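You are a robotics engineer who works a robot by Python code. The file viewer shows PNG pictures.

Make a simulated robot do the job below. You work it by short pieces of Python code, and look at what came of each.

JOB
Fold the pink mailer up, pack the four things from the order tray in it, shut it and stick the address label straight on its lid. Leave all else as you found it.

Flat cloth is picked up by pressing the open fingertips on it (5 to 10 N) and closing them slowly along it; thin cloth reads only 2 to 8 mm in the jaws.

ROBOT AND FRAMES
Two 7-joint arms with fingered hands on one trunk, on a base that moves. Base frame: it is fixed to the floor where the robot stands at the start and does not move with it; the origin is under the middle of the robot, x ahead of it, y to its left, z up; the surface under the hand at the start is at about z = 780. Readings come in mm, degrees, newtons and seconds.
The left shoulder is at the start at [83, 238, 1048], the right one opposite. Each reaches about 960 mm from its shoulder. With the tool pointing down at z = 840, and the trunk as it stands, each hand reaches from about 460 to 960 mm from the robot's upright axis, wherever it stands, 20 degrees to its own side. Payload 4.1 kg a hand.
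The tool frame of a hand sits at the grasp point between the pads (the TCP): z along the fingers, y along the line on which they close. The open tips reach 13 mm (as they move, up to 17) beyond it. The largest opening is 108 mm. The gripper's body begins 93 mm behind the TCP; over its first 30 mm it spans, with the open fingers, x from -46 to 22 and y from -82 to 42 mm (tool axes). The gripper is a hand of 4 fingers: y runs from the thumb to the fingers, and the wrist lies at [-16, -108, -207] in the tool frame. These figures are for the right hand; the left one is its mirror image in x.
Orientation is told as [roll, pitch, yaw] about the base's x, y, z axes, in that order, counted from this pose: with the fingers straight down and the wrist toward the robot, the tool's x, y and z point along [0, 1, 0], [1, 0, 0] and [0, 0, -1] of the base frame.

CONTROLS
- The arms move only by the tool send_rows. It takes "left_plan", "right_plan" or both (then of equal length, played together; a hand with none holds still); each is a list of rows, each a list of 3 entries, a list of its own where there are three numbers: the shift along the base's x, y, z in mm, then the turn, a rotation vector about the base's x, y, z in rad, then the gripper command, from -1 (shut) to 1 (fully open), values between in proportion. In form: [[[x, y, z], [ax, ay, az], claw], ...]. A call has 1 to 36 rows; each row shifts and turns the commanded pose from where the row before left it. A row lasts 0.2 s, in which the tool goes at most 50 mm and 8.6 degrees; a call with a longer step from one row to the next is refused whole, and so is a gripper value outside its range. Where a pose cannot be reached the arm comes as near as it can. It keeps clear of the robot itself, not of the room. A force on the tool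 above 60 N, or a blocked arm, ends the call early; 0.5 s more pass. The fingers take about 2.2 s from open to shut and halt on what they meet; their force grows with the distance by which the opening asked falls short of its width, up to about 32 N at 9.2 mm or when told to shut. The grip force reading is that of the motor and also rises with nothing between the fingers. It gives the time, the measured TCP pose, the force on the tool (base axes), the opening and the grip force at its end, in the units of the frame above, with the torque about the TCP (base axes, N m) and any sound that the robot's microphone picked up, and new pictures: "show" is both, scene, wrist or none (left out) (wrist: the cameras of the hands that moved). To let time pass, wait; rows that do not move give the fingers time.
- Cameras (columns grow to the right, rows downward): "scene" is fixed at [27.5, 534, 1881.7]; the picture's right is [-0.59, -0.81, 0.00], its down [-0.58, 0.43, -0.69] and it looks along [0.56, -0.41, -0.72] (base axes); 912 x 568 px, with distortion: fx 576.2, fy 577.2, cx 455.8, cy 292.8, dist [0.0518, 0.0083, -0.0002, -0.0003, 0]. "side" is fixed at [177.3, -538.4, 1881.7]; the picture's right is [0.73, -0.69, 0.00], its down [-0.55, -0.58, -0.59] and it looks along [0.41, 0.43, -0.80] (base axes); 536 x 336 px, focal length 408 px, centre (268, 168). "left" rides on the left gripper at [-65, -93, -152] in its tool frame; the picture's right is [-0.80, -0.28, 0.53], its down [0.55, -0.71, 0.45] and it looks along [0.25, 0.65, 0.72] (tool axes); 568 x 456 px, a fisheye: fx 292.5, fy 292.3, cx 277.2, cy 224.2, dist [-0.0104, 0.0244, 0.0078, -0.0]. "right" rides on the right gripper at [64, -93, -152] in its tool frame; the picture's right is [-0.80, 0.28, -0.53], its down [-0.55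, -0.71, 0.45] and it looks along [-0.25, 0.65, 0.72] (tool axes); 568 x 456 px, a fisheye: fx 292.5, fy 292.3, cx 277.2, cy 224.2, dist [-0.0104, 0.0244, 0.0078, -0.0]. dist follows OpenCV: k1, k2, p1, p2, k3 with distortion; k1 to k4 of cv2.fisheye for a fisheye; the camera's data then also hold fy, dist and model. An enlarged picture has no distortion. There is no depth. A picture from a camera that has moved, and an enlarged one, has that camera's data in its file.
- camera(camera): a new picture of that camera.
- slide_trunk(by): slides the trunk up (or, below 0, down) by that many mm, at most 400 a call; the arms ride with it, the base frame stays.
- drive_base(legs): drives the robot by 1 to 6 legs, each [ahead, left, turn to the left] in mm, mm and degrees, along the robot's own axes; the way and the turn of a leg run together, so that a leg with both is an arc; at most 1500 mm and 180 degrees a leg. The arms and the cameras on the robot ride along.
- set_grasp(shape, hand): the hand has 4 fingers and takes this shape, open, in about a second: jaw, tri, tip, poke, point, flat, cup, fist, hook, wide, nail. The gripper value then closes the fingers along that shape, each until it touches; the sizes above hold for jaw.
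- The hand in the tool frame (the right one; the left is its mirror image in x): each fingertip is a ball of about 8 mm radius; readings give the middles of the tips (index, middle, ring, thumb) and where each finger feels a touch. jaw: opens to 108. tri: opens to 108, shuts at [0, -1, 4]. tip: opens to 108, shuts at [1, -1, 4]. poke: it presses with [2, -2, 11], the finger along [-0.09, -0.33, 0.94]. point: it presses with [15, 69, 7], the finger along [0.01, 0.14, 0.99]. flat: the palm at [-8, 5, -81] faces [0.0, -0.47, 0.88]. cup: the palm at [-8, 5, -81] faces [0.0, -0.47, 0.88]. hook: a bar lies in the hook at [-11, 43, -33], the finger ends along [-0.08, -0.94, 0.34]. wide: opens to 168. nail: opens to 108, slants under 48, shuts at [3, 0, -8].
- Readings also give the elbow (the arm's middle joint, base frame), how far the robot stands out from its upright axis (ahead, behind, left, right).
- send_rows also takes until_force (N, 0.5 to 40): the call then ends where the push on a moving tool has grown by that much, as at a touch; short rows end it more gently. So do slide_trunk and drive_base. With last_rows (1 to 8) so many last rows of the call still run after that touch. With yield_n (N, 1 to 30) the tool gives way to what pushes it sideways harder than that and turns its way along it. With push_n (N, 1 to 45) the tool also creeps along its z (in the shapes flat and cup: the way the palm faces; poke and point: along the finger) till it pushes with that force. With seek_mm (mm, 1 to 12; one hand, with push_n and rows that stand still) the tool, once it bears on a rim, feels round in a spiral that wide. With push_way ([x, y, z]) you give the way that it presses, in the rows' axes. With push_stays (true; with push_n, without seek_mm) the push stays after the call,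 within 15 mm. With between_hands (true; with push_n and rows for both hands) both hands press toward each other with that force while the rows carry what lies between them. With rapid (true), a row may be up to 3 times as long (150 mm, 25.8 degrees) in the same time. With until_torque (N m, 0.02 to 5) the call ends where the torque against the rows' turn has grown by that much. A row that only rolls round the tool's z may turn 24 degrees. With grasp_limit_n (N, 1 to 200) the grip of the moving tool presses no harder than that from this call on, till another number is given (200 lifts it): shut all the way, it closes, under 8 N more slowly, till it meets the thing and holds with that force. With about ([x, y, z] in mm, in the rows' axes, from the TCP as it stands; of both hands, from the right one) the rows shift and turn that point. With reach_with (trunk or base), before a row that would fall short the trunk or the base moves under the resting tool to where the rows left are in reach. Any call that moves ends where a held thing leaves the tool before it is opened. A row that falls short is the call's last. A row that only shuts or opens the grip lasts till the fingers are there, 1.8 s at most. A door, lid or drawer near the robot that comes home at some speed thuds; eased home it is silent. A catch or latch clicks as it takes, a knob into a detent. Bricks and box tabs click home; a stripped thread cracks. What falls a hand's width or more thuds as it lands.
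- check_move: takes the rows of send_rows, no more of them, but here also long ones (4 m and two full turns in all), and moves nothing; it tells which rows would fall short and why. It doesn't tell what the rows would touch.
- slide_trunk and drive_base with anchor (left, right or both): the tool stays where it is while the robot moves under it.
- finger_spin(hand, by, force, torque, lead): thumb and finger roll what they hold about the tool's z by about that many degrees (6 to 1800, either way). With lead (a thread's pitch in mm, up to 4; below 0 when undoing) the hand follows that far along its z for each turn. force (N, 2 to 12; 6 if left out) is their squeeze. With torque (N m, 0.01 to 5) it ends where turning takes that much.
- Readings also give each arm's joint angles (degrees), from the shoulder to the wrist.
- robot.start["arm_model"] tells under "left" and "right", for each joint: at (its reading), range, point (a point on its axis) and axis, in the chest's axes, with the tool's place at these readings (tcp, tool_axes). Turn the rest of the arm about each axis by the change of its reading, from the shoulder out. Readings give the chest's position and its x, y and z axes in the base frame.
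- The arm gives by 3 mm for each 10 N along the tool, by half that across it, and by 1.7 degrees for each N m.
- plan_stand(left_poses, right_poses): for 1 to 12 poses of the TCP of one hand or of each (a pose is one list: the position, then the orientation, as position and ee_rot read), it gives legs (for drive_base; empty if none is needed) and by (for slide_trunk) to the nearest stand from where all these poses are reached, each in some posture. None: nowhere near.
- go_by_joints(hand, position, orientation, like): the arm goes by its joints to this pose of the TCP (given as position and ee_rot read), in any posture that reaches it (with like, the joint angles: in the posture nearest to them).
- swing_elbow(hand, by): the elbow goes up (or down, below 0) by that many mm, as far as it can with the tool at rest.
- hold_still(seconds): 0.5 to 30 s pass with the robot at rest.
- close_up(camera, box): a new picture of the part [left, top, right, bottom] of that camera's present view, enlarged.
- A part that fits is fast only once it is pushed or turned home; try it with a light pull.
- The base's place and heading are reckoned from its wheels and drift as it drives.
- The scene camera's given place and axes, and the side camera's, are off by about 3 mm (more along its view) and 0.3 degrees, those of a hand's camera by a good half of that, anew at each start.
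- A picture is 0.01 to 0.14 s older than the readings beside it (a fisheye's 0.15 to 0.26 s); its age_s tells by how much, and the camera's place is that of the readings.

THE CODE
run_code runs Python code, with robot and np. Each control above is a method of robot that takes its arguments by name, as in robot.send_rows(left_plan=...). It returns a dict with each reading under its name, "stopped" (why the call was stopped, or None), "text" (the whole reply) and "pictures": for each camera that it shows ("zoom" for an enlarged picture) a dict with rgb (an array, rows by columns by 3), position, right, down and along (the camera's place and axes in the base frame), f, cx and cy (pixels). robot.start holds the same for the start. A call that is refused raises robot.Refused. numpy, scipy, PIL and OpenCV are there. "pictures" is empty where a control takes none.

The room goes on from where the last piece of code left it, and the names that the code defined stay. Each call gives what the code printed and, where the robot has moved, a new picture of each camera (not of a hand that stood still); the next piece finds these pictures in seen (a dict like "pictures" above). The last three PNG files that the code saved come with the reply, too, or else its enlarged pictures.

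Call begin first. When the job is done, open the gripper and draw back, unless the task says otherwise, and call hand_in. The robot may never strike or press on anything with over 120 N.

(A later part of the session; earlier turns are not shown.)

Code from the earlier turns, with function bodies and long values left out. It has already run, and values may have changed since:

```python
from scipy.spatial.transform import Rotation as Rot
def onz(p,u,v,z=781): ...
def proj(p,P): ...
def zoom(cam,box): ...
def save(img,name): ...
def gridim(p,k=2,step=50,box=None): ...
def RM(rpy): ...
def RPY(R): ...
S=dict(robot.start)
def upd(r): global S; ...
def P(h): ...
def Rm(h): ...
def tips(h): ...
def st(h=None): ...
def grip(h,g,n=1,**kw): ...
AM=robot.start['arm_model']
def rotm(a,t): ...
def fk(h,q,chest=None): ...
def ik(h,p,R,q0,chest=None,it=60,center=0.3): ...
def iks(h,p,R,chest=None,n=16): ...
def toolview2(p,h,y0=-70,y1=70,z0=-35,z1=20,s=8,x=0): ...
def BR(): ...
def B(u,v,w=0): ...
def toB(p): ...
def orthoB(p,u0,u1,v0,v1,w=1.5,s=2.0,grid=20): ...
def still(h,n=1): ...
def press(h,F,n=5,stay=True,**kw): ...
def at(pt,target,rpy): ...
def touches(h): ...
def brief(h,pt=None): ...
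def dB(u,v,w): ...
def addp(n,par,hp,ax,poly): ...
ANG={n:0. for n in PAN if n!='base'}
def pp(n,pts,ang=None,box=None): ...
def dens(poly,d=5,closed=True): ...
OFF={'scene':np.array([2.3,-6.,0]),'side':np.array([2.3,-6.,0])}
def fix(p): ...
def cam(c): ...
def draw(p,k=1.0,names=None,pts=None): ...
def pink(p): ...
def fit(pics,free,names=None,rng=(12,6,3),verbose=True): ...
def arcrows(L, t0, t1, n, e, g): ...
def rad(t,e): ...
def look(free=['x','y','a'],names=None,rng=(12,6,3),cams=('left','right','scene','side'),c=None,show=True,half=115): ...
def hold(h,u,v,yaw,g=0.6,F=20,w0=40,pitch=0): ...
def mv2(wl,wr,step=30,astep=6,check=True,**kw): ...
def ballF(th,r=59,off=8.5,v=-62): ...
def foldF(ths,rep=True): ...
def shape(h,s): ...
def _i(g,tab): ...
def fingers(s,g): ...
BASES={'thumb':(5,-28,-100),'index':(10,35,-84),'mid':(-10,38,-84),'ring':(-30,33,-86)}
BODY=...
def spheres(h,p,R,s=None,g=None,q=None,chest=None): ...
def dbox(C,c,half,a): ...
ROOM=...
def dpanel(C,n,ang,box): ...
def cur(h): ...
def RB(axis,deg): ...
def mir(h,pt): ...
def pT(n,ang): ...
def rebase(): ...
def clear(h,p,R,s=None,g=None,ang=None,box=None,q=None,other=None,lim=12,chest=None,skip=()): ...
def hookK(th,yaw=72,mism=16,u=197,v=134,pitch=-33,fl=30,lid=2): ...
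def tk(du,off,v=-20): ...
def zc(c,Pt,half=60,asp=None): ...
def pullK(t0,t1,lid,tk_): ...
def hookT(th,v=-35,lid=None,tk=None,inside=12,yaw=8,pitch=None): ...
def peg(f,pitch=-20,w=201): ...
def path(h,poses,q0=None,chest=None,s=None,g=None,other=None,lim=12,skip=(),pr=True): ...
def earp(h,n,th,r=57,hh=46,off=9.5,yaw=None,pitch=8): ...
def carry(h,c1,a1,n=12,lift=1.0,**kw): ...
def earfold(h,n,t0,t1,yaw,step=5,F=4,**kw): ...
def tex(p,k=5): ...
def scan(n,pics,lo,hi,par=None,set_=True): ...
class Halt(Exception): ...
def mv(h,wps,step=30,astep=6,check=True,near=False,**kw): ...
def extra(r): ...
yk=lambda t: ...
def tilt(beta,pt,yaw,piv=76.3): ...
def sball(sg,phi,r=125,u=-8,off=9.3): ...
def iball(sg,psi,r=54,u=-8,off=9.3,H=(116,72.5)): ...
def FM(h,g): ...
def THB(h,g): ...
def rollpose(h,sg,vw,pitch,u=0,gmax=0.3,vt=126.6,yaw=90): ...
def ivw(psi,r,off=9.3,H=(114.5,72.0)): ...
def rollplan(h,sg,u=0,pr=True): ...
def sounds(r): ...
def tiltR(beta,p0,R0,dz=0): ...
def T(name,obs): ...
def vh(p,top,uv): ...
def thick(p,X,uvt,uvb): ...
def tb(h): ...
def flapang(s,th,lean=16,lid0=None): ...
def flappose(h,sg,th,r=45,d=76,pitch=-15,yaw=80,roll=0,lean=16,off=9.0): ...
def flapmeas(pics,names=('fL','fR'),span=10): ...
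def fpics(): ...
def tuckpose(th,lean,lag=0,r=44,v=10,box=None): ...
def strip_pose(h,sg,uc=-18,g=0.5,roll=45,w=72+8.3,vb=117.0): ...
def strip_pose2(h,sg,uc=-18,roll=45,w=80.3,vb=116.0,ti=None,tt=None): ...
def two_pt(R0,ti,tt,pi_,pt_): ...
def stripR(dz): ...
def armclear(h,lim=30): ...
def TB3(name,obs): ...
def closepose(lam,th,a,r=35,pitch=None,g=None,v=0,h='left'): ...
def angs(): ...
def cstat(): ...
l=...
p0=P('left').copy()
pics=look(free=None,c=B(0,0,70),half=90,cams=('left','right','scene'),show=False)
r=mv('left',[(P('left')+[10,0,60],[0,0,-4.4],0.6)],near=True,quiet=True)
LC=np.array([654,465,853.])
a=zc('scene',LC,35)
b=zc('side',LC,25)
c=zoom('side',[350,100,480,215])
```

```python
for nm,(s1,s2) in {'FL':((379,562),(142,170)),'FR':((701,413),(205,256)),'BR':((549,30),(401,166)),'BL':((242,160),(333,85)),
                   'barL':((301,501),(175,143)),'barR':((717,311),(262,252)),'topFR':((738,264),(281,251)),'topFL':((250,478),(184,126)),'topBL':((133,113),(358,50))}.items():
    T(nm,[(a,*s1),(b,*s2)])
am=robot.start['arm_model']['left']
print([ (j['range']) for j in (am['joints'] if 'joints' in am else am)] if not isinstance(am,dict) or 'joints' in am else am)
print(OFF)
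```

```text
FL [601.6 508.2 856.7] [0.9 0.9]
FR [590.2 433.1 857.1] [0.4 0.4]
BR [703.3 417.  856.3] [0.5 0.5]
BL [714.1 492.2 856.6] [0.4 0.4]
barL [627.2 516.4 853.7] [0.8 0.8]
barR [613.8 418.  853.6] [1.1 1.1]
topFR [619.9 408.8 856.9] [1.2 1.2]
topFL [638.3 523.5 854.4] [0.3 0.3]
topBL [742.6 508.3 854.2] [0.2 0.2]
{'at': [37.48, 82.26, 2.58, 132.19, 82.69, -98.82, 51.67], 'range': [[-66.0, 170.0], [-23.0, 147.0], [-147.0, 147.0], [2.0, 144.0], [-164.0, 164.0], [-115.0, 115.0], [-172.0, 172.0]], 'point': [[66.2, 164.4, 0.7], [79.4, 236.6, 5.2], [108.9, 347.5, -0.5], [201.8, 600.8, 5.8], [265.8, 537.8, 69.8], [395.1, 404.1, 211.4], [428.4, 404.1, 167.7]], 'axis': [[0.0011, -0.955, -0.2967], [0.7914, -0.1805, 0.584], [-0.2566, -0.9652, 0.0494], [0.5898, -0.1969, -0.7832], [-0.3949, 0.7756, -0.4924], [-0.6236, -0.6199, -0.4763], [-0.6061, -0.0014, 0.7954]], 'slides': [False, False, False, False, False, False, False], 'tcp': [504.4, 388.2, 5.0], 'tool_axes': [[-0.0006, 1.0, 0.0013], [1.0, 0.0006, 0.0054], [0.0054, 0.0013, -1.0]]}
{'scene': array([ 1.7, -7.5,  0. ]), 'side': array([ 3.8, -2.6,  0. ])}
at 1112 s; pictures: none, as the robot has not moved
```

```python
def RH(yaw,pitch,roll=0):
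    M=np.array([[0,-1,0],[0,0,-1],[1,0,0]],float).T
    return Rot.from_euler('ZYX',[yaw,pitch,roll],degrees=True).as_matrix()@M
print(np.round(RH(0,0),2), RPY(RH(-8,12)))
rng_=np.random.default_rng(0)
def allik(h,p,R,chest=None,n=30):
    rg=np.array(AM[h]['range']); out=[]
    for i in range(n):
        q0=rg[:,0]+(rg[:,1]-rg[:,0])*rng_.uniform(.1,.9,7)
        q,e,m,pts=ik(h,np.array(p,float),R,q0,chest,it=90)
        if e<2 and not any(np.abs(q-o[1]).max()<25 for o in out): out.append((m,q,pts[3]))
    return sorted(out,key=lambda o:-o[0])
for nm,p,R in [('pick',(606,469,857),RH(-8,10)),('place',B(-47,0,105),RH(-4.4,18))]:
    print(nm)
    for m,q,el in allik('left',p,R)[:6]: print(int(m),np.round(q).astype(int),np.round(el),clear('left',np.array(p,float),R,'jaw',-0.7,q=q,lim=25))
for s in ('jaw','tri','tip'):
    for g in (-1,-0.6):
        print(s,g,{k:np.round(v).astype(int).tolist() for k,v in fingers(s,g).items()})
print(BASES,BODY)
print({k:v for k,v in S.items() if 'chest' in k or 'base' in k or 'stand' in k})
```

```text
[[ 0.  0.  1.]
 [-1.  0.  0.]
 [ 0. -1.  0.]] [ -0.  78. 172.]
pick
61 [ 53  67 -75  64 -82  21  -5] [ 126.  543. 1138.] mid0/shirt:-0 indexT/printer:10
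60 [  37   60  -39   64 -104   37   -7] [  99.  535. 1062.] mid0/shirt:-0 indexT/printer:10
43 [  64   70 -103   82   29  -12 -102] [ 138.  540. 1181.] mid0/shirt:-0 indexT/printer:10
22 [ 68  -1  90  71 -22 -74 110] [ 256.  190. 1049.] mid0/shirt:-0 indexT/printer:10
10 [  75    0  121   82  153   71 -100] [ 267.  185. 1077.] mid0/shirt:-0 indexT/printer:10
4 [  91   55 -142   66 -131   -7   86] [ 226.  446. 1268.] mid0/shirt:-0 indexT/printer:10
place
36 [  95   17  -99  103 -128   74  113] [ 293.  192. 1235.] mid1/F:-6 mid1/lid:-3 mid1/tuck:-3 ring1/F:-2 ring1/tuck:2 ring1/lid:2 index1/F:3 index1/lid:7
23 [  85   21 -104  120   38  -84  -55] [ 293.  236. 1171.] mid1/F:-6 mid1/lid:-3 mid1/tuck:-3 ring1/F:-2 ring1/tuck:2 ring1/lid:2 index1/F:3 index1/lid:7
2 [ 11 -21 -25 116 153  99  11] [-23.  85. 854.] mid1/F:-6 mid1/lid:-3 mid1/tuck:-3 ring1/F:-2 ring1/tuck:2 ring1/lid:2 index1/F:3 index1/lid:7
jaw -1 {'mid': [[-10, 44, -30], [-10, 27, -3], [-10, 8, 4]], 'ring': [[-29, 38, -36], [-28, 24, -8], [-28, 8, 0]], 'thumb': [[0, -34, -49], [1, -20, -15], [1, -8, 2]], 'index': [[9, 30, -34], [8, 19, -8], [8, 8, 4]]}
jaw -0.6 {'mid': [[-10, 50, -32], [-10, 37, -4], [-10, 19, 4]], 'ring': [[-29, 44, -38], [-28, 34, -9], [-28, 19, 0]], 'thumb': [[-1, -39, -50], [-1, -29, -15], [-1, -19, 2]], 'index': [[9, 37, -34], [8, 29, -8], [8, 19, 4]]}
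tri -1 {'mid': [[-10, 44, -30], [-10, 27, -3], [-10, 8, 4]], 'ring': [[-29, 33, -36], [-28, 3, -38], [-27, -8, -60]], 'thumb': [[0, -34, -49], [1, -20, -15], [1, -8, 2]], 'index': [[9, 30, -34], [8, 19, -8], [8, 8, 4]]}
tri -0.6 {'mid': [[-10, 50, -32], [-10, 37, -4], [-10, 19, 4]], 'ring': [[-29, 33, -36], [-28, 3, -38], [-27, -8, -60]], 'thumb': [[-1, -39, -50], [-1, -29, -15], [-1, -19, 2]], 'index': [[9, 37, -34], [8, 29, -8], [8, 19, 4]]}
tip -1 {'mid': [[-10, 36, -29], [-10, 5, -30], [-10, -4, -51]], 'ring': [[-29, 33, -36], [-28, 3, -38], [-27, -8, -60]], 'thumb': [[0, -34, -49], [1, -20, -15], [1, -8, 2]], 'index': [[4, 30, -33], [2, 19, -7], [1, 8, 4]]}
tip -0.6 {'mid': [[-10, 36, -29], [-10, 5, -30], [-10, -4, -51]], 'ring': [[-29, 33, -36], [-28, 3, -38], [-27, -8, -60]], 'thumb': [[-1, -39, -50], [-1, -29, -15], [-1, -19, 2]], 'index': [[4, 37, -33], [2, 29, -7], [1, 18, 4]]}
{'thumb': (5, -28, -100), 'index': (10, 35, -84), 'mid': (-10, 38, -84), 'ring': (-30, 33, -86)} [('palm', (-10, 25, -92), 20), ('palm', (8, 10, -100), 16), ('palm', (-32, 10, -100), 17), ('palm', (-10, 0, -108), 22), ('palm', (-12, -25, -120), 26), ('palm', (-14, -48, -133), 29), ('flange', (-16, -64, -149), 36), ('wrist', (-16, -92, -186), 52), ('wrist', (-16, -108, -207), 52), ('wrist', (-16, -126, -231), 52), ('cam', (66, -100, -160), 22), ('cam', (35, -85, -160), 12)]
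{'stands out': [636.0, 289.0, 350.0, 658.0], 'chest position': [-176.4, -1.1, 1196.1], 'chest axes': [[1.0, -0.0001, -0.0036], [0.0001, 1.0, 0.0016], [0.0036, -0.0016, 1.0]]}
at 1112 s; pictures: none, as the robot has not moved
```

```python
a2=zc('scene',[540,450,810],75); b2=zc('side',[520,450,810],50)
save(gridim(a2,1.0,50),'a.png'); save(gridim(b2,1.7,50),'b.png')
```

```text
at 1112 s; pictures: a.png, b.png
```

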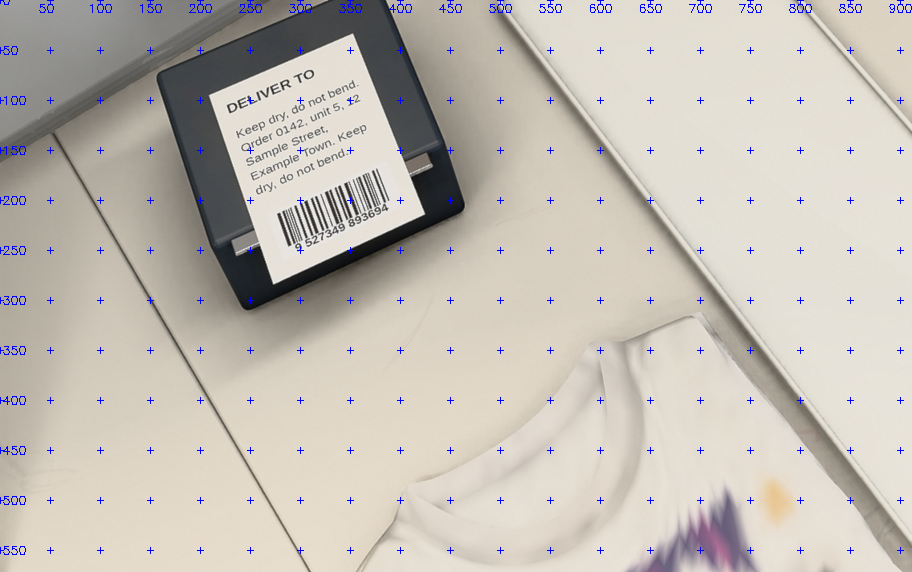

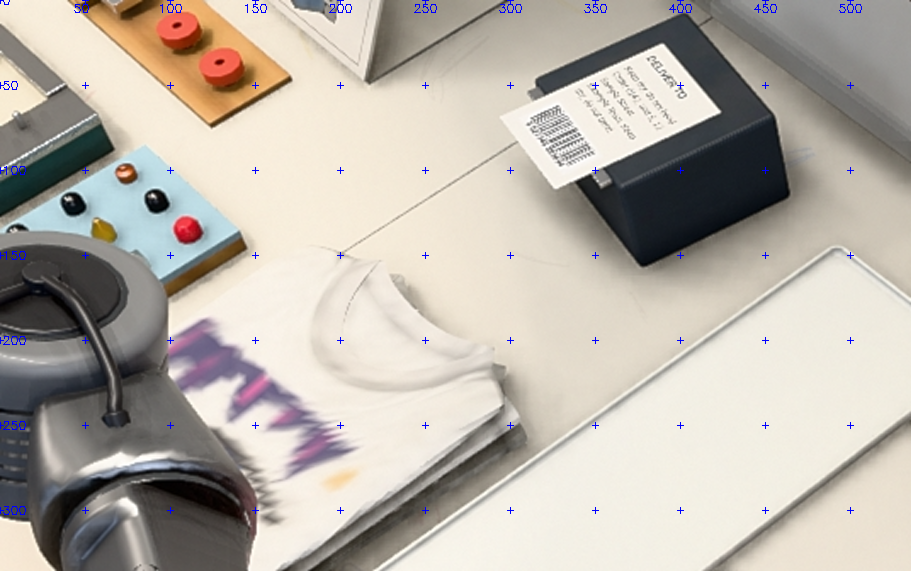

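```python
for nm,(s1,s2) in {'collarR':((600,342),(290,204)),'collarL':((412,484),(222,154)),'corner':((700,316),(296,236)),'spot':((775,500),(200,282)),'prFRbot':((464,210),(378,156))}.items():
    T(nm,[(a2,*s1),(b2,*s2)])
ANG['lid']=93; ANG['tuck']=88
LABP=dict(FL=np.array([601.6,508.2,856.7]),FR=np.array([590.2,433.1,857.1]),BR=np.array([703.3,417,856.3]),BL=np.array([714.1,492.2,856.6]))
def interp(p0,R0_,p1,R1,n):
    rv=Rot.from_matrix(R1@R0_.T).as_rotvec()
    return [(np.array(p0)+(np.array(p1)-np.array(p0))*k/n,Rot.from_rotvec(rv*k/n).as_matrix()@R0_) for k in range(1,n+1)]
pk=(np.array([606,469,857.]),RH(-8,10)); up=(np.array([560,440,950.]),RH(-8,15)); pl=(B(-47,0,125),RH(-4.4,22))
print('carry'); path('left',[pk]+interp(*pk,*up,2)+interp(*up,B(-40,0,170),RH(-4.4,20),8)+[pl],q0=[53,67,-75,64,-82,21,-5],s='jaw',g=-1,lim=20)
print('carry other branch'); path('left',[pl]+interp(B(-40,0,170),RH(-4.4,20),*up,8)+[pk],q0=[85,21,-104,120,38,-84,-55],s='jaw',g=-1,lim=20)
```

```text
collarR [505.  390.6 812.9] [2.2 2.2]
collarL [493.8 496.2 815.4] [0.4 0.4]
corner [483.9 345.2 820.3] [2.1 2.1]
spot [386.6 363.4 818.6] [0.1 0.1]
prFRbot [621.5 408.8 783.1] [1.3 1.3]
carry
0 OK  61 [ 51  67 -72  64 -85  23  -5] mid0/shirt:-0 indexT/printer:9
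1 OK  69 [ 55  73 -72  74 -93  29   7] 
2 OK  61 [ 59  78 -71  83 -96  37  14] 
3 OK  50 [  62   77  -71   93 -109   42   32] 
4 OK  42 [  64   73  -71  102 -118   50   47] 
5 OK  35 [  69   68  -74  109 -124   57   60] 
6 OK  31 [  76   61  -80  113 -127   63   72] 
7 OK  29 [  83   53  -86  114 -128   68   84] 
8 OK  30 [  90   42  -91  113 -126   71   95] 
9 OK  34 [  97   32  -95  110 -122   72  103] 
10 OK  39 [ 102   21  -96  104 -118   72  108] 
11 OK  41 [  97   19  -97  103 -121   71  109] mid1/F:18
carry other branch
0 OK  22 [  89   22 -102  121   46  -80  -56] mid1/F:18
1 OK  15 [  88   34 -100  128   43  -81  -62] 
2 OK  13 [ 80  44 -95 130  38 -80 -72] 
3 OK  13 [ 73  53 -90 131  36 -76 -82] 
4 OK  15 [ 67  62 -85 129  35 -70 -91] 
5 OK  18 [ 63  69 -82 125  37 -61 -99] 
6 OK  23 [  62   75  -81  120   40  -52 -107] 
7 OK  30 [  63   79  -84  113   45  -42 -115] 
8 OK  39 [  67   81  -90  105   54  -32 -125] 
9 OK  49 [  62   70  -98   83   35  -14 -110] mid0/shirt:-0 indexT/printer:9
at 1112 s; pictures: none, as the robot has not moved
```

```python
ROOM['shirt']=([385,445,800],[122,115,22],3); ROOM['printer']=([681,458,818],[53,57,38.3],-8.4); ROOM.pop('items',None)
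w=[(np.array([420,60,1010.]),[0,0,0]),(np.array([480,300,1030.]),[0,0,10])]
path('left',w,g=0,other=cur('right'),lim=25)
r=mv('left',[(w[0][0],w[0][1],0.0),(w[1][0],w[1][1],0.0)])
q0=np.array(S['left_joint angles']); tgt=(np.array([520,380,1010.]),RH(-8,15))
q1,e,m,_=ik('left',tgt[0],tgt[1],[59,78,-71,83,-96,37,14]); print(np.round(q1),e,m)
for k in np.linspace(0,1,9):
    q=q0+(q1-q0)*k; t,Rt,pts,axs=fk('left',q); print(np.round(t),clear('left',t,Rt,q=q,other=cur('right'),lim=60))
```

```text
0 OK  17 [ 87  51 -86 127  51 -81 101] 
1 OK  24 [ 75  75 -76 120  55 -70  80] 
L p [ 480.   300.9 1028.6] r [-0.2  0.2  9.7] F [ 0.8 -0.8  0. ] w 53.3 gf 0.2 j [ 58  69 -52 120  52 -82  72] el [ 134  545 1174]
[  65.   83.  -69.   99. -104.   46.   31.] 2.324753489105615e-13 45.43226068744663
[ 477.  300. 1031.] 
[ 543.  304. 1099.] 
[ 575.  293. 1172.] 
[ 577.  264. 1223.] 
[ 560.  230. 1235.] 
[ 539.  207. 1202.] 
[ 525.  219. 1137.] 
[ 521.  277. 1063.] 
[ 520.  380. 1010.]
at 1116 s; pictures: scene, left, side
```

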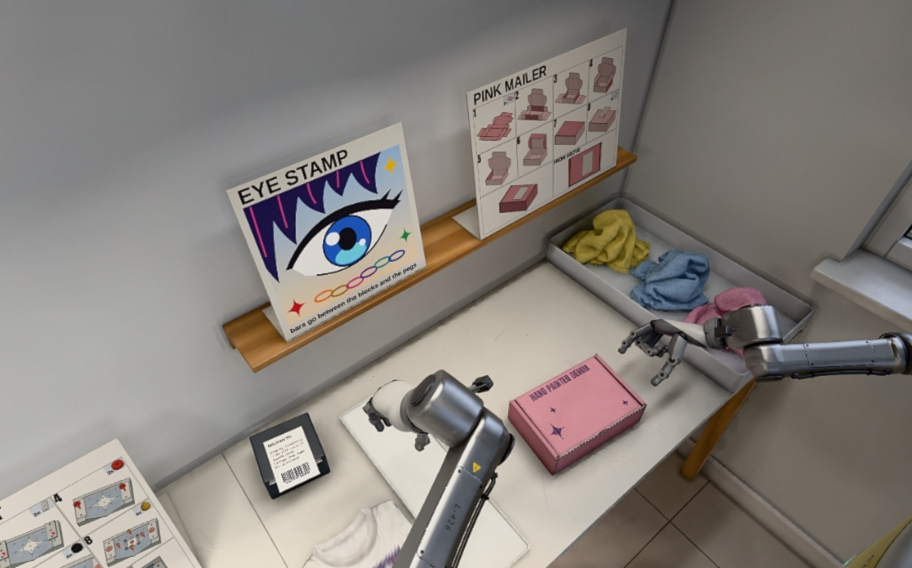

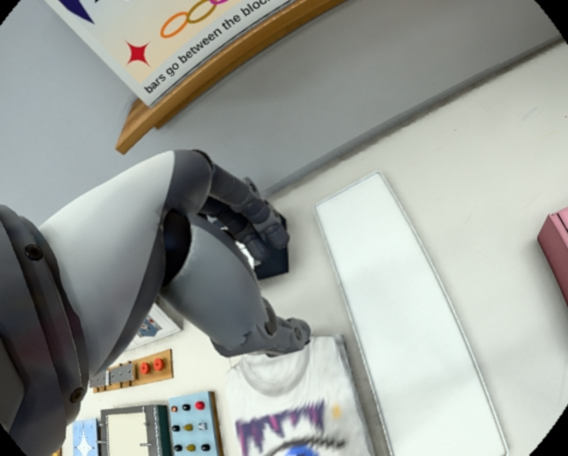

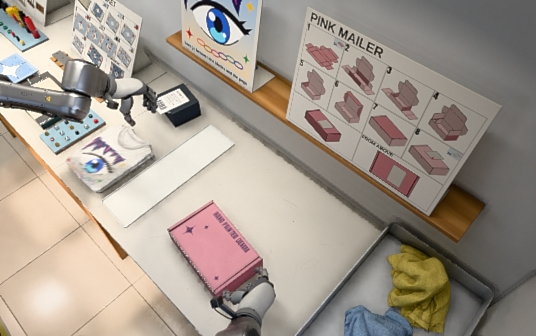

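```python
BOXREF={c:zc(c,B(0,0,60),h_) for c,h_ in (('scene',65),('side',45))}
tgt=(np.array([470,380,1030.]),RH(-8,15))
q1,e,m,_=ik('left',tgt[0],tgt[1],[59,78,-71,83,-96,37,14]); print(np.round(q1),e,m)
try:
    r=upd(robot.go_by_joints(hand='left',position=[float(x) for x in tgt[0]],orientation=[float(x) for x in RPY(tgt[1])],like=[float(x) for x in q1])); print(r['stopped']); st('left'); print(np.round(Rm('left'),2))
except robot.Refused as ex: print('refused',ex)
save(draw(BOXREF['scene'],1.0),'a.png')
```

```text
[  62.   89.  -65.  108. -105.   48.   35.] 3.995780860650225e-13 35.57971716573664
None
L p [ 470.3  379.3 1028.2] r [  0.8  75.  172.8] F [ 0.2 -0.2 -0.4] w 53.3 gf 0.0 j [  61   89  -64  109 -105   48   35] el [  41  591 1259]
[[-0.1 -0.3  1. ]
 [-1.   0.  -0.1]
 [ 0.  -1.  -0.3]]
at 1120 s; pictures: scene, left, side, a.png
```

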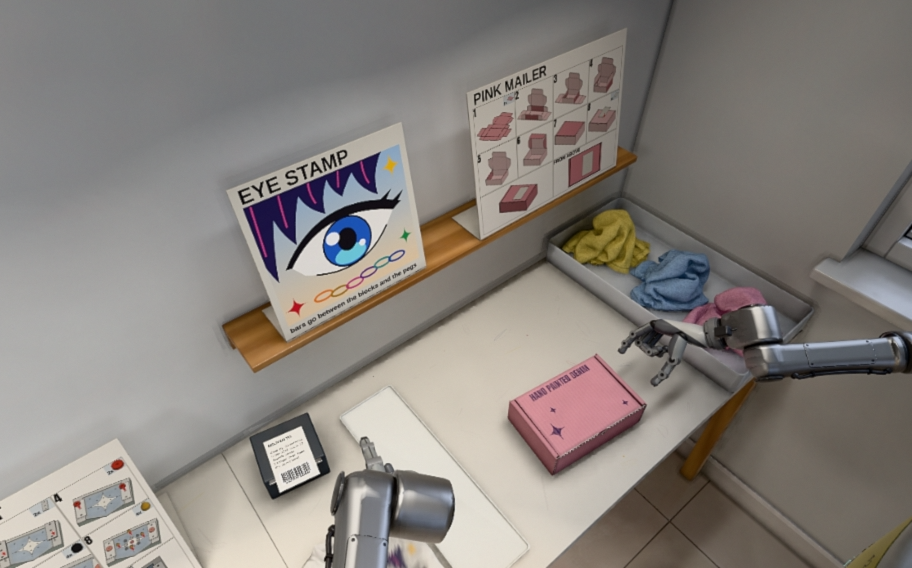

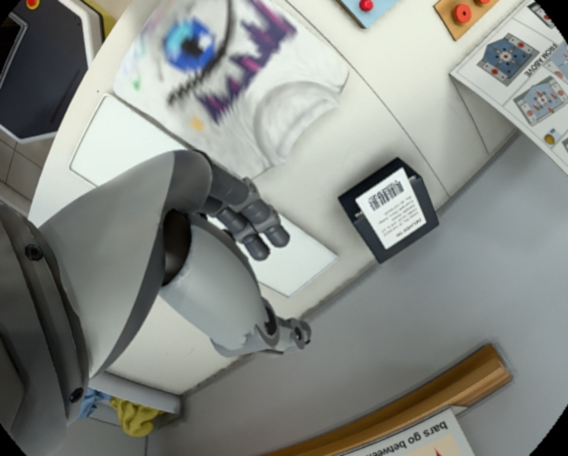

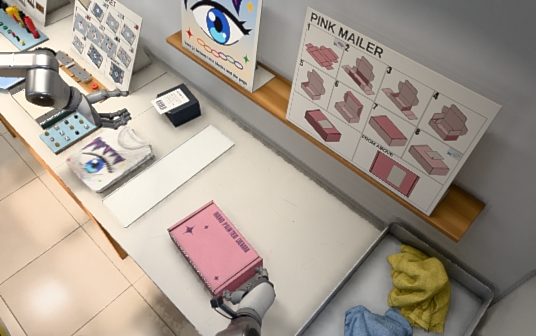

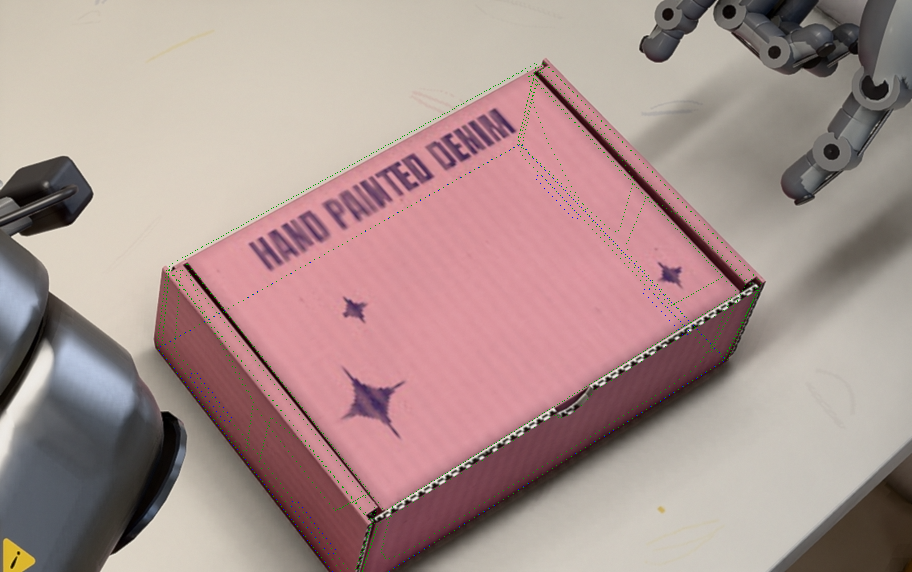

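```python
def ovl(p,pts,k=1.0,closed=True,col=(0,255,0)):
    import cv2
    im=cv2.resize(p['rgb'],None,fx=k,fy=k,interpolation=cv2.INTER_CUBIC).copy()
    pts=np.array(pts,float); n=len(pts)
    for i in range(n if closed else n-1):
        seg=pts[i]+(pts[(i+1)%n]-pts[i])*np.linspace(0,1,25)[:,None]
        for u,v in proj(p,seg): 
            if np.isfinite(u): cv2.circle(im,(int(round((u+.5)*k-.5)),int(round((v+.5)*k-.5))),1,col,-1)
    return im
LQ=np.array([LABP[k] for k in ('FL','FR','BR','BL')])
still('left',2); z1=zc('left',LQ.mean(0),65)
w=[(np.array([555,476,915.]),RH(-8.4,15),-0.5)]
path('left',[(w[0][0],w[0][1])],g=-0.5,lim=30)
r=mv('left',w); still('left',3)
z2=zc('left',LQ.mean(0),110)
save(np.hstack([ovl(z1,LQ,1.2),ovl(z2,LQ,1.2)]),'a.png')
cz=zoom('side',[362,140,428,204]); 
src=None
save(gridim(cz,2.0,50),'b.png')
```

```text
0 OK  65 [ 52  78 -68  78 -90  33   4] 
L p [554.4 477.3 915.4] r [ -0.4  75.  171.4] F [-0.1 -0.3 -0.1] w 27.6 gf 0.1 j [ 51  78 -66  79 -93  34   6] el [  78  579 1183]
at 1122 s; pictures: scene, left, side, a.png, b.png
```

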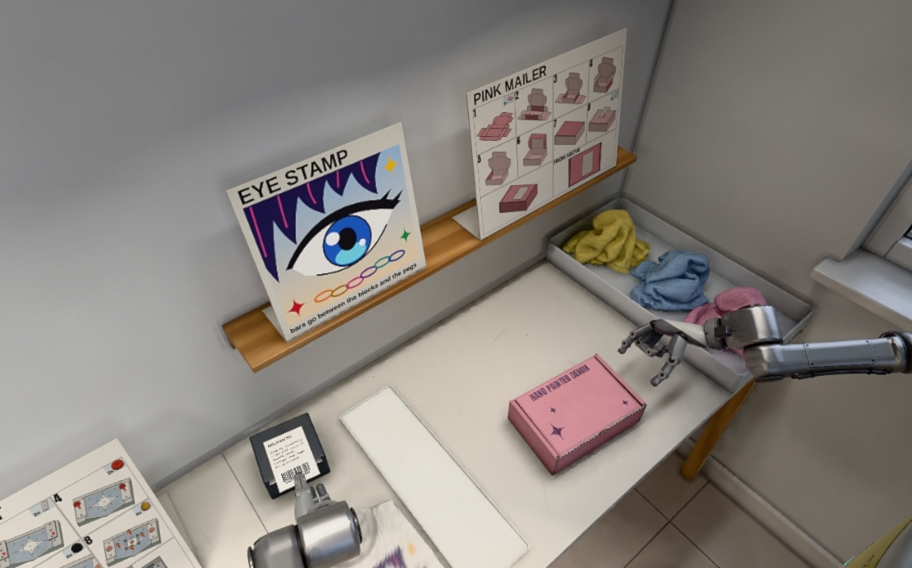

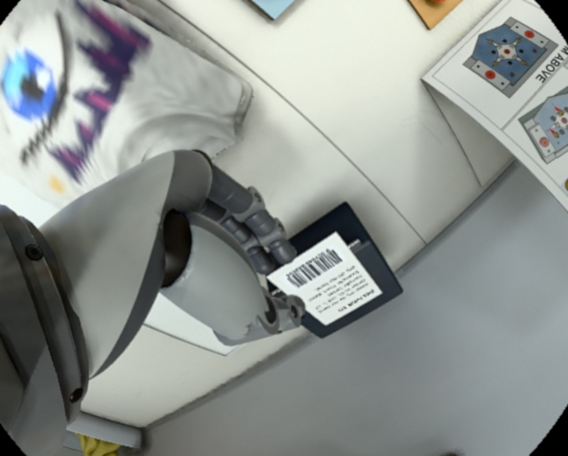

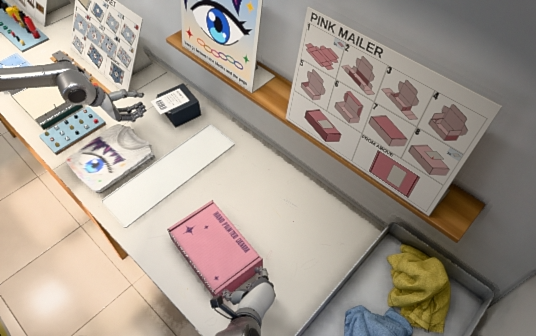

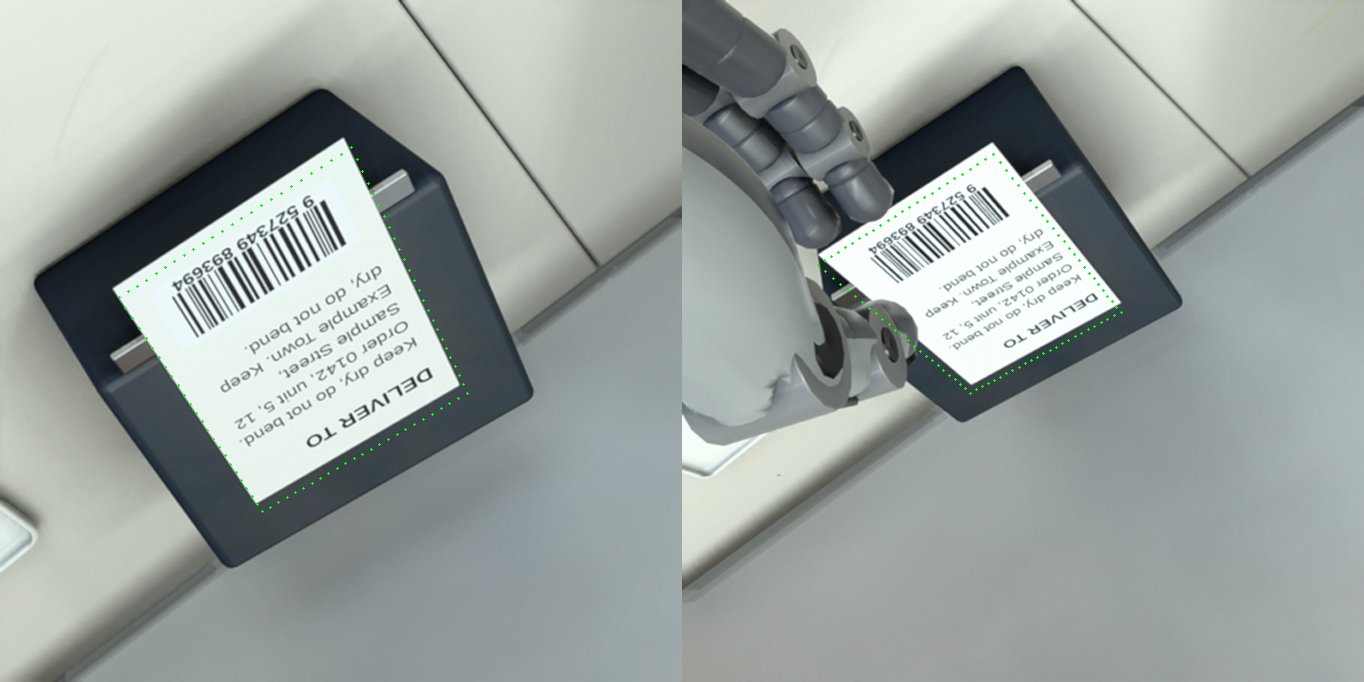

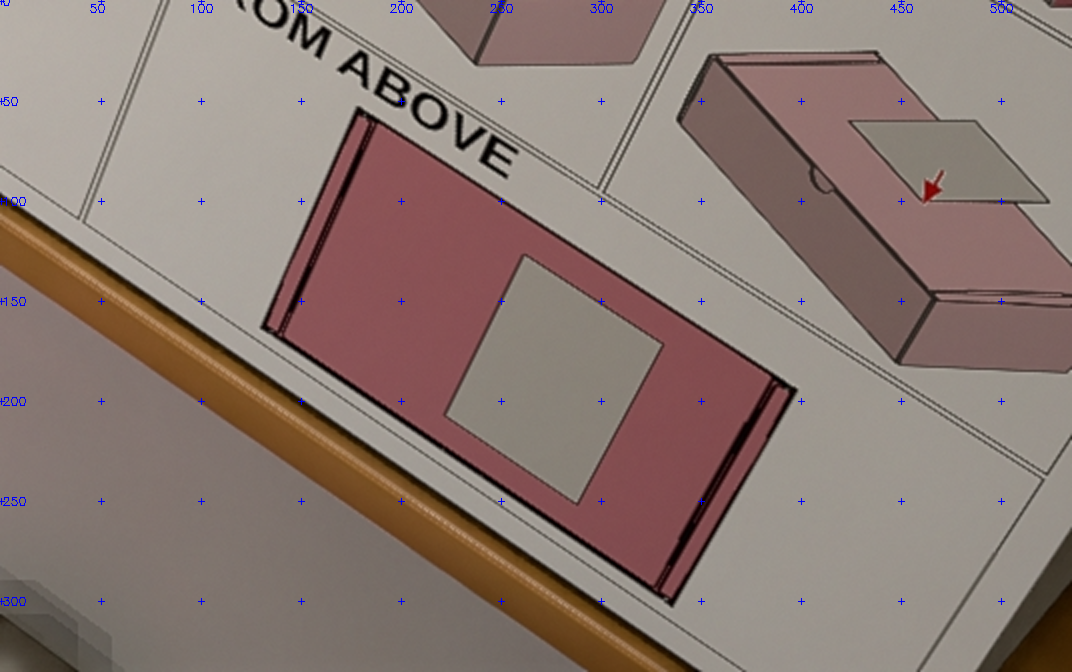

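```python
import cv2
Hh=cv2.getPerspectiveTransform(np.float32([(358,107),(797,389),(671,605),(262,328)]),np.float32([(78,118),(78,-118),(-80,-118),(-80,118)]))
q=cv2.perspectiveTransform(np.float32([[(524,255),(663,345),(578,504),(444,415)]]),Hh)[0]; print(np.round(q,1),q.mean(0))
f=lambda u,v,o=0:((u-o+.5)/1.2-.5,(v+.5)/1.2-.5)
for nm,(s1,s2) in {'FL':((345,138),(993,143)),'FR':((113,288),(818,255)),'BR':((256,503),(971,384)),'BL':((460,385),(1121,302)),'barL':((404,170),(1050,160)),'barR':((111,355),(832,297))}.items():
    x=T(nm,[(z1,*f(*s1)),(z2,*f(*s2,682))])
    print('   on z',np.round(onz(z1,*f(*s1),856.5),1),np.round(onz(z2,*f(*s2,682),856.5),1))
```

```text
[[ 56.4  17.4]
 [ 56.4 -57.4]
 [-58.7 -57.9]
 [-59.4  17.9]] [ -1.3 -20. ]
FL [603.1 509.5 850. ] [0.2 0.2]
   on z [597.8 508.4 856.5] [598.  511.1 856.5]
FR [590.7 433.4 851.7] [0.3 0.3]
   on z [586.6 433.8 856.5] [587.4 436.4 856.5]
BR [706.  416.8 850.1] [0.6 0.6]
   on z [697.9 417.7 856.5] [698.2 421.3 856.5]
BL [719.  493.1 848.7] [0.6 0.6]
   on z [708.9 492.  856.5] [708.8 495.7 856.5]
barL [629.9 517.8 846. ] [0.1 0.1]
   on z [620.6 515.9 856.5] [620.1 519.9 856.5]
barR [613.6 418.2 848.5] [0.6 0.6]
   on z [606.2 419.3 856.5] [607.4 423.6 856.5]
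at 1122 s; pictures: none, as the robot has not moved
```

```python
shape('left','tri'); grip('left',-0.45,4)
LY=-8.5; ld=np.array([np.cos(np.radians(LY)),np.sin(np.radians(LY)),0]); ll=np.array([-ld[1],ld[0],0])
NE=np.array([595.5,471.3,853.])
Rk=RH(LY,12)
p1=NE-ld*22+[0,0,3]
path('left',[(p1,Rk),(NE+ld*8+[0,0,2],Rk)],g=-0.45,lim=25)
r=mv('left',[(p1,Rk,None)],step=15,until_force=4); still('left',3); tb('left')
z3=zc('left',NE+ld*30,130)
s3=zc('side',NE,28)
LQ2=LQ+[0,0,-3.5]
save(np.hstack([ovl(z3,LQ2,1.2)]),'a.png'); save(ovl(s3,LQ2,1.7),'b.png'); print(np.round(tips('left'),1))
```

```text
L p [554.6 477.8 914.9] r [ -0.3  74.9 171.2] F [-0.1  0.4  0.3] w 29.0 gf 0.1 j [ 51  78 -66  79 -92  34   5] el [  81  582 1182]
0 OK  68 [ 48  71 -69  70 -90  25   0] mid0/shirt:-3 mid1/table:23
1 OK  61 [ 50  67 -69  64 -86  26  -5] mid0/shirt:6 indexT/printer:18 mid1/table:22
L p [574.7 473.6 856.8] r [  0.6  77.7 172. ] F [1.1 0.1 1.2] w 28.9 gf 0.0 j [ 47  71 -66  71 -92  27   1] el [  94  560 1136]
L [574.7 473.6 856.8] F [1.1, 0.1, 1.2] w 28.9 gf 0.0 touch [None, [500.3, 474.1, 820.2], None, None]
[[575.1 483.  834.5]
 [572.4 463.9 834.3]
 [514.2 455.2 877.2]
 [582.2 470.9 879.6]]
at 1128 s; pictures: scene, left, side, a.png, b.png
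```

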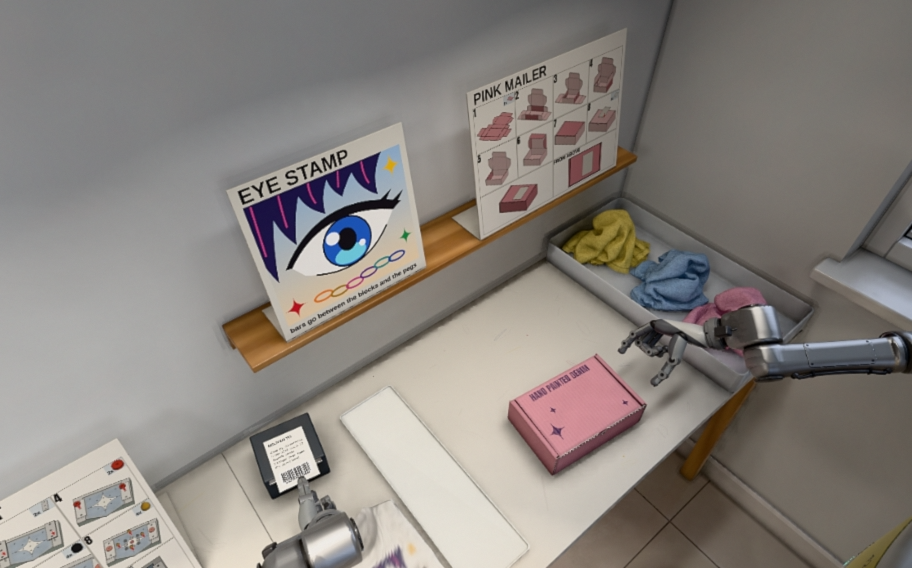

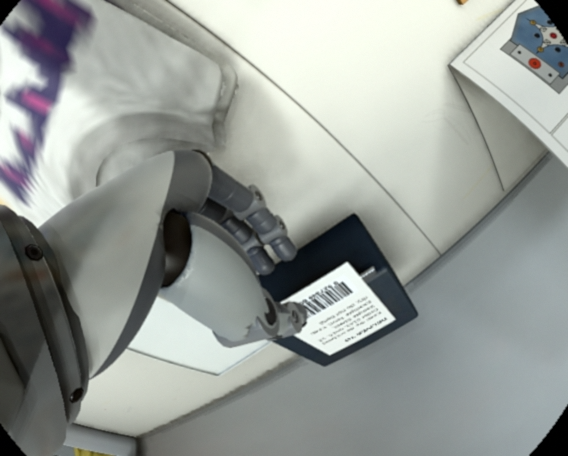

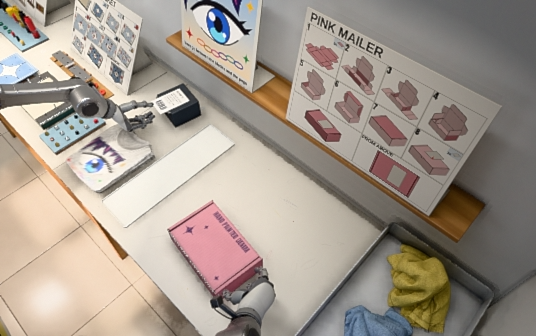

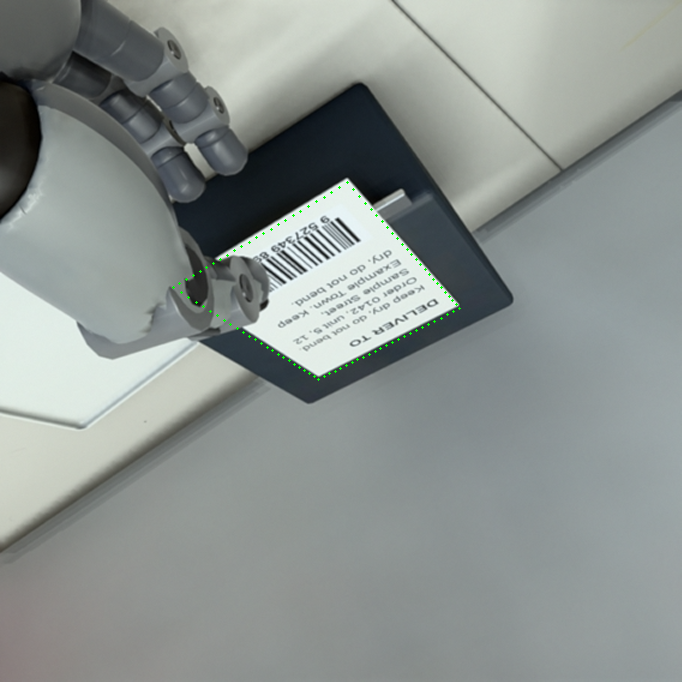

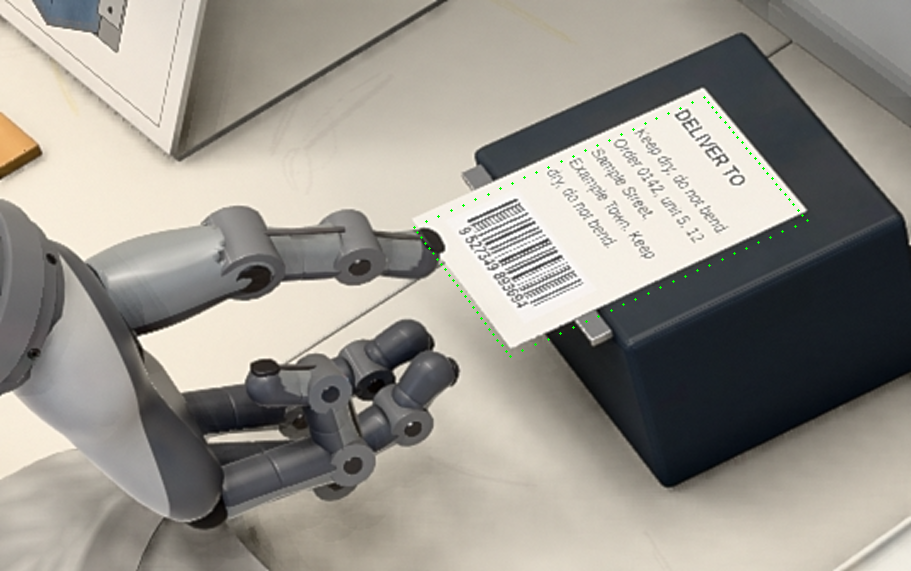

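```python
Rk=RH(LY,12)
r=mv('left',[(p1+[0,0,5],Rk,None,2),(NE+ld*8+[0,0,6],Rk,None,4)],step=15,until_force=3); still('left',3); tb('left')
z3=zc('left',NE+ld*30,110)
s3=zc('side',NE,24); s4=zc('scene',NE+ld*20,40)
def ovt(p,k,h='left',pts=None):
    im=ovl(p,LQ2 if pts is None else pts,k)
    for t in tips(h):
        u,v=proj(p,t)[0]; rr=8.3*p['f']/np.linalg.norm(t-p['position'])*k
        cv2.circle(im,(int((u+.5)*k),int((v+.5)*k)),int(rr),(255,0,0),1)
    return im
save(ovt(z3,1.2),'a.png'); save(ovt(s3,1.7),'b.png'); save(ovt(s4,1.0),'c.png'); print(np.round(tips('left'),1))
```

```text
L p [602.  470.4 857.9] r [ -0.2  78.3 171.2] F [0.4 0.2 0.9] w 28.9 gf 0.1 j [ 48  67 -65  66 -90  28  -4] el [ 115  550 1125]
L [602.  470.4 857.9] F [0.4, 0.2, 0.9] w 28.9 gf 0.1 touch []
[[602.7 479.8 835.6]
 [600.2 461.5 834.7]
 [541.3 452.  877.6]
 [609.3 467.7 880.7]]
at 1130 s; pictures: scene, left, side, a.png, b.png, c.png
```

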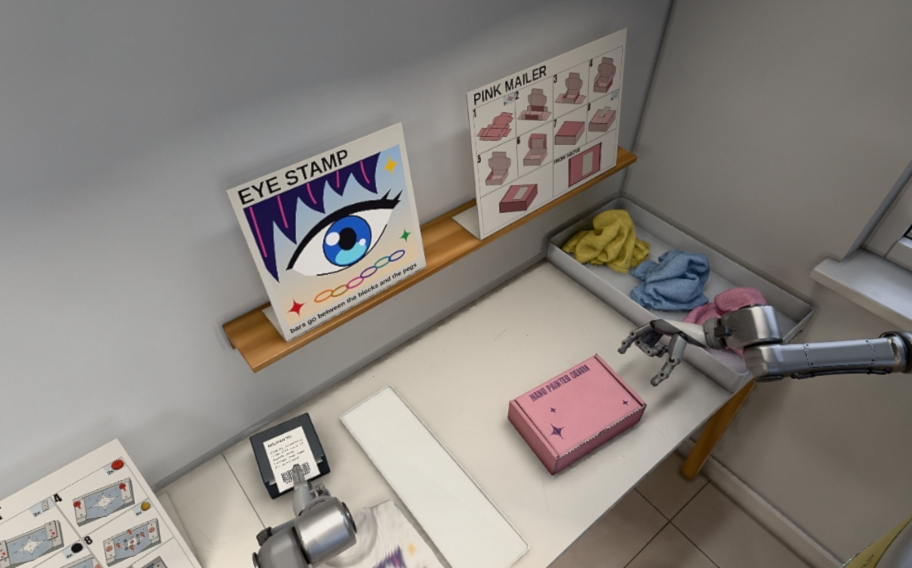

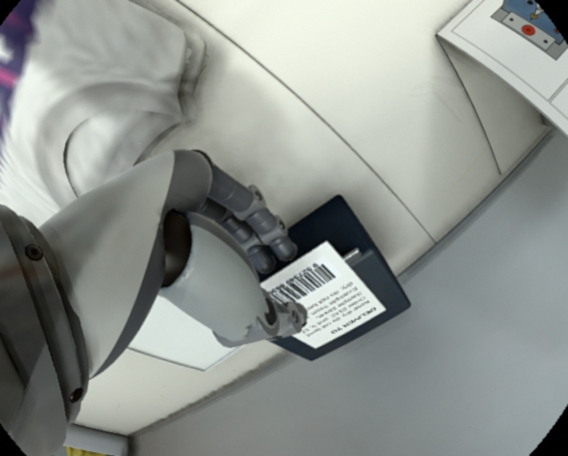

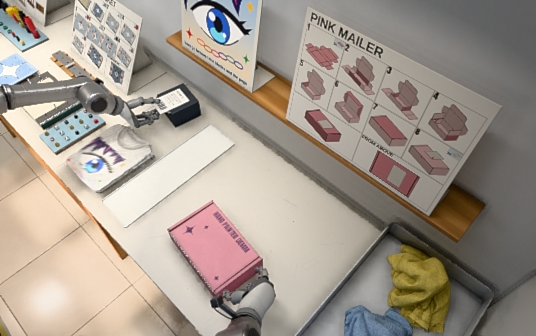

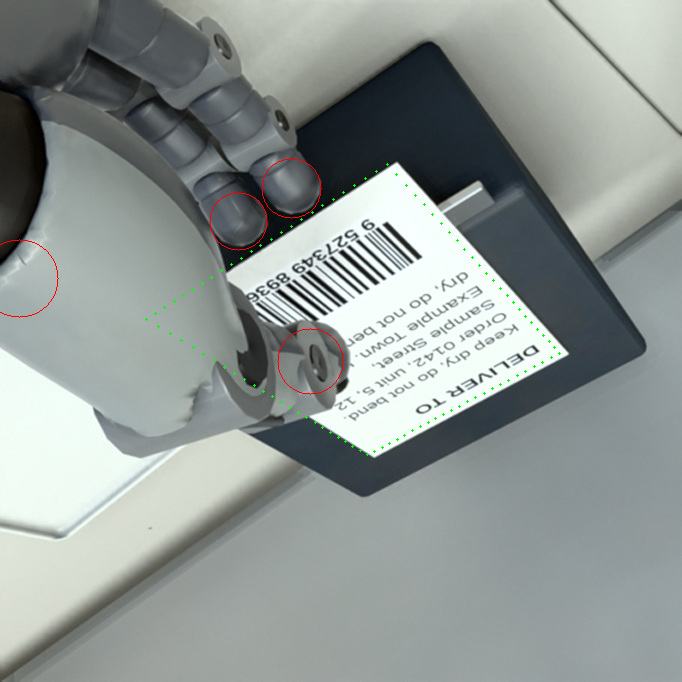

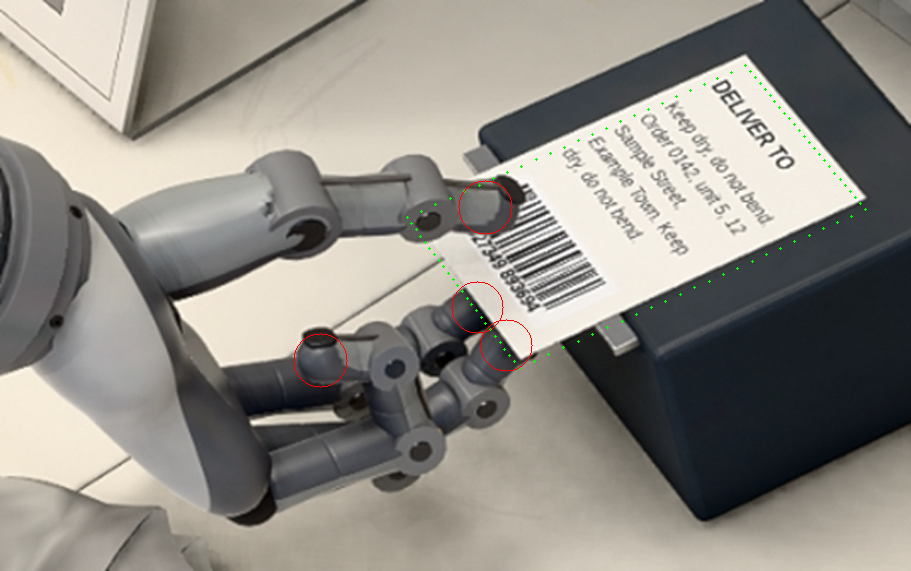

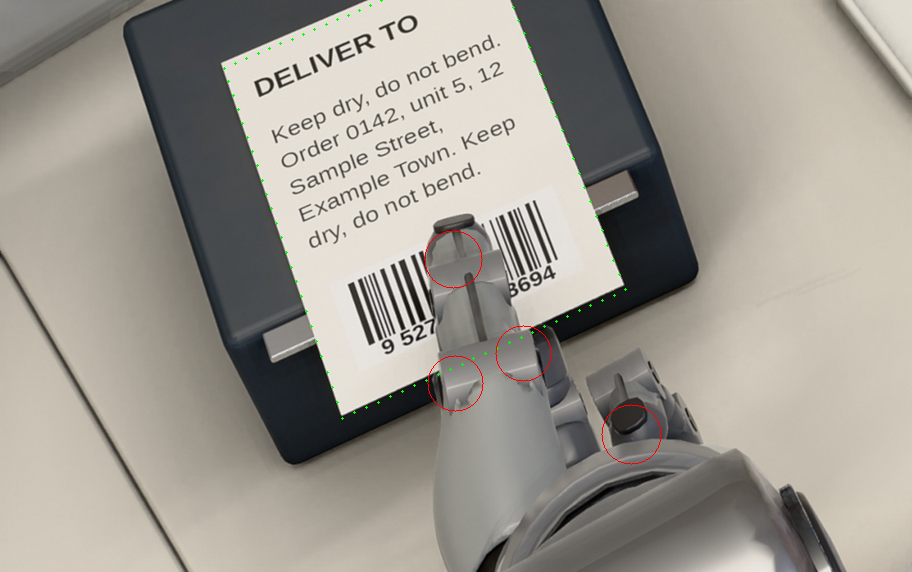

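```python
pk=NE+ld*10.5+[0,0,3.0]; Rk=RH(LY,9)
r=mv('left',[(pk,Rk,-0.75,4)],step=15,until_force=3); still('left',2); tb('left'); print(np.round(tips('left'),1))
r=grip('left',-1,6,grasp_limit_n=8); sounds(r); still('left',3); tb('left'); print(np.round(tips('left'),1))
z3=zc('left',NE+ld*30,110)
s3=zc('side',NE,24); s4=zc('scene',NE+ld*30,45)
save(ovt(z3,1.2),'a.png'); save(ovt(s3,1.7),'b.png'); save(ovt(s4,1.0),'c.png')
```

```text
L p [605.9 469.5 857.7] r [ -0.4  81.  171.5] F [ 0.1  0.5 -0.7] w 16.5 gf 14.4 j [ 47  67 -64  65 -91  24  -3] el [ 114  551 1120]
L [605.9 469.5 857.7] F [0.1, 0.5, -0.7] w 16.5 gf 14.4 touch []
[[608.2 478.6 844.2]
 [605.5 459.4 843.6]
 [543.8 451.2 875.3]
 [609.5 470.5 868.4]]
L p [605.9 469.5 857.6] r [ -0.4  81.  171.5] F [0.3 0.8 0.4] w 0.0 gf 8.4 j [ 47  67 -64  65 -91  24  -3] el [ 113  549 1117]
L [605.9 469.5 857.6] F [0.3, 0.8, 0.4] w 0.0 gf 8.4 touch [[611.5, 477.9, 859.2], [608.2, 460.7, 859.1], None, [610.4, 469.7, 860.4]]
[[610.6 478.7 854. ]
 [608.5 460.7 854.2]
 [536.2 451.8 875.3]
 [610.9 469.5 866.1]]
at 1134 s; pictures: scene, left, side, a.png, b.png, c.png
```

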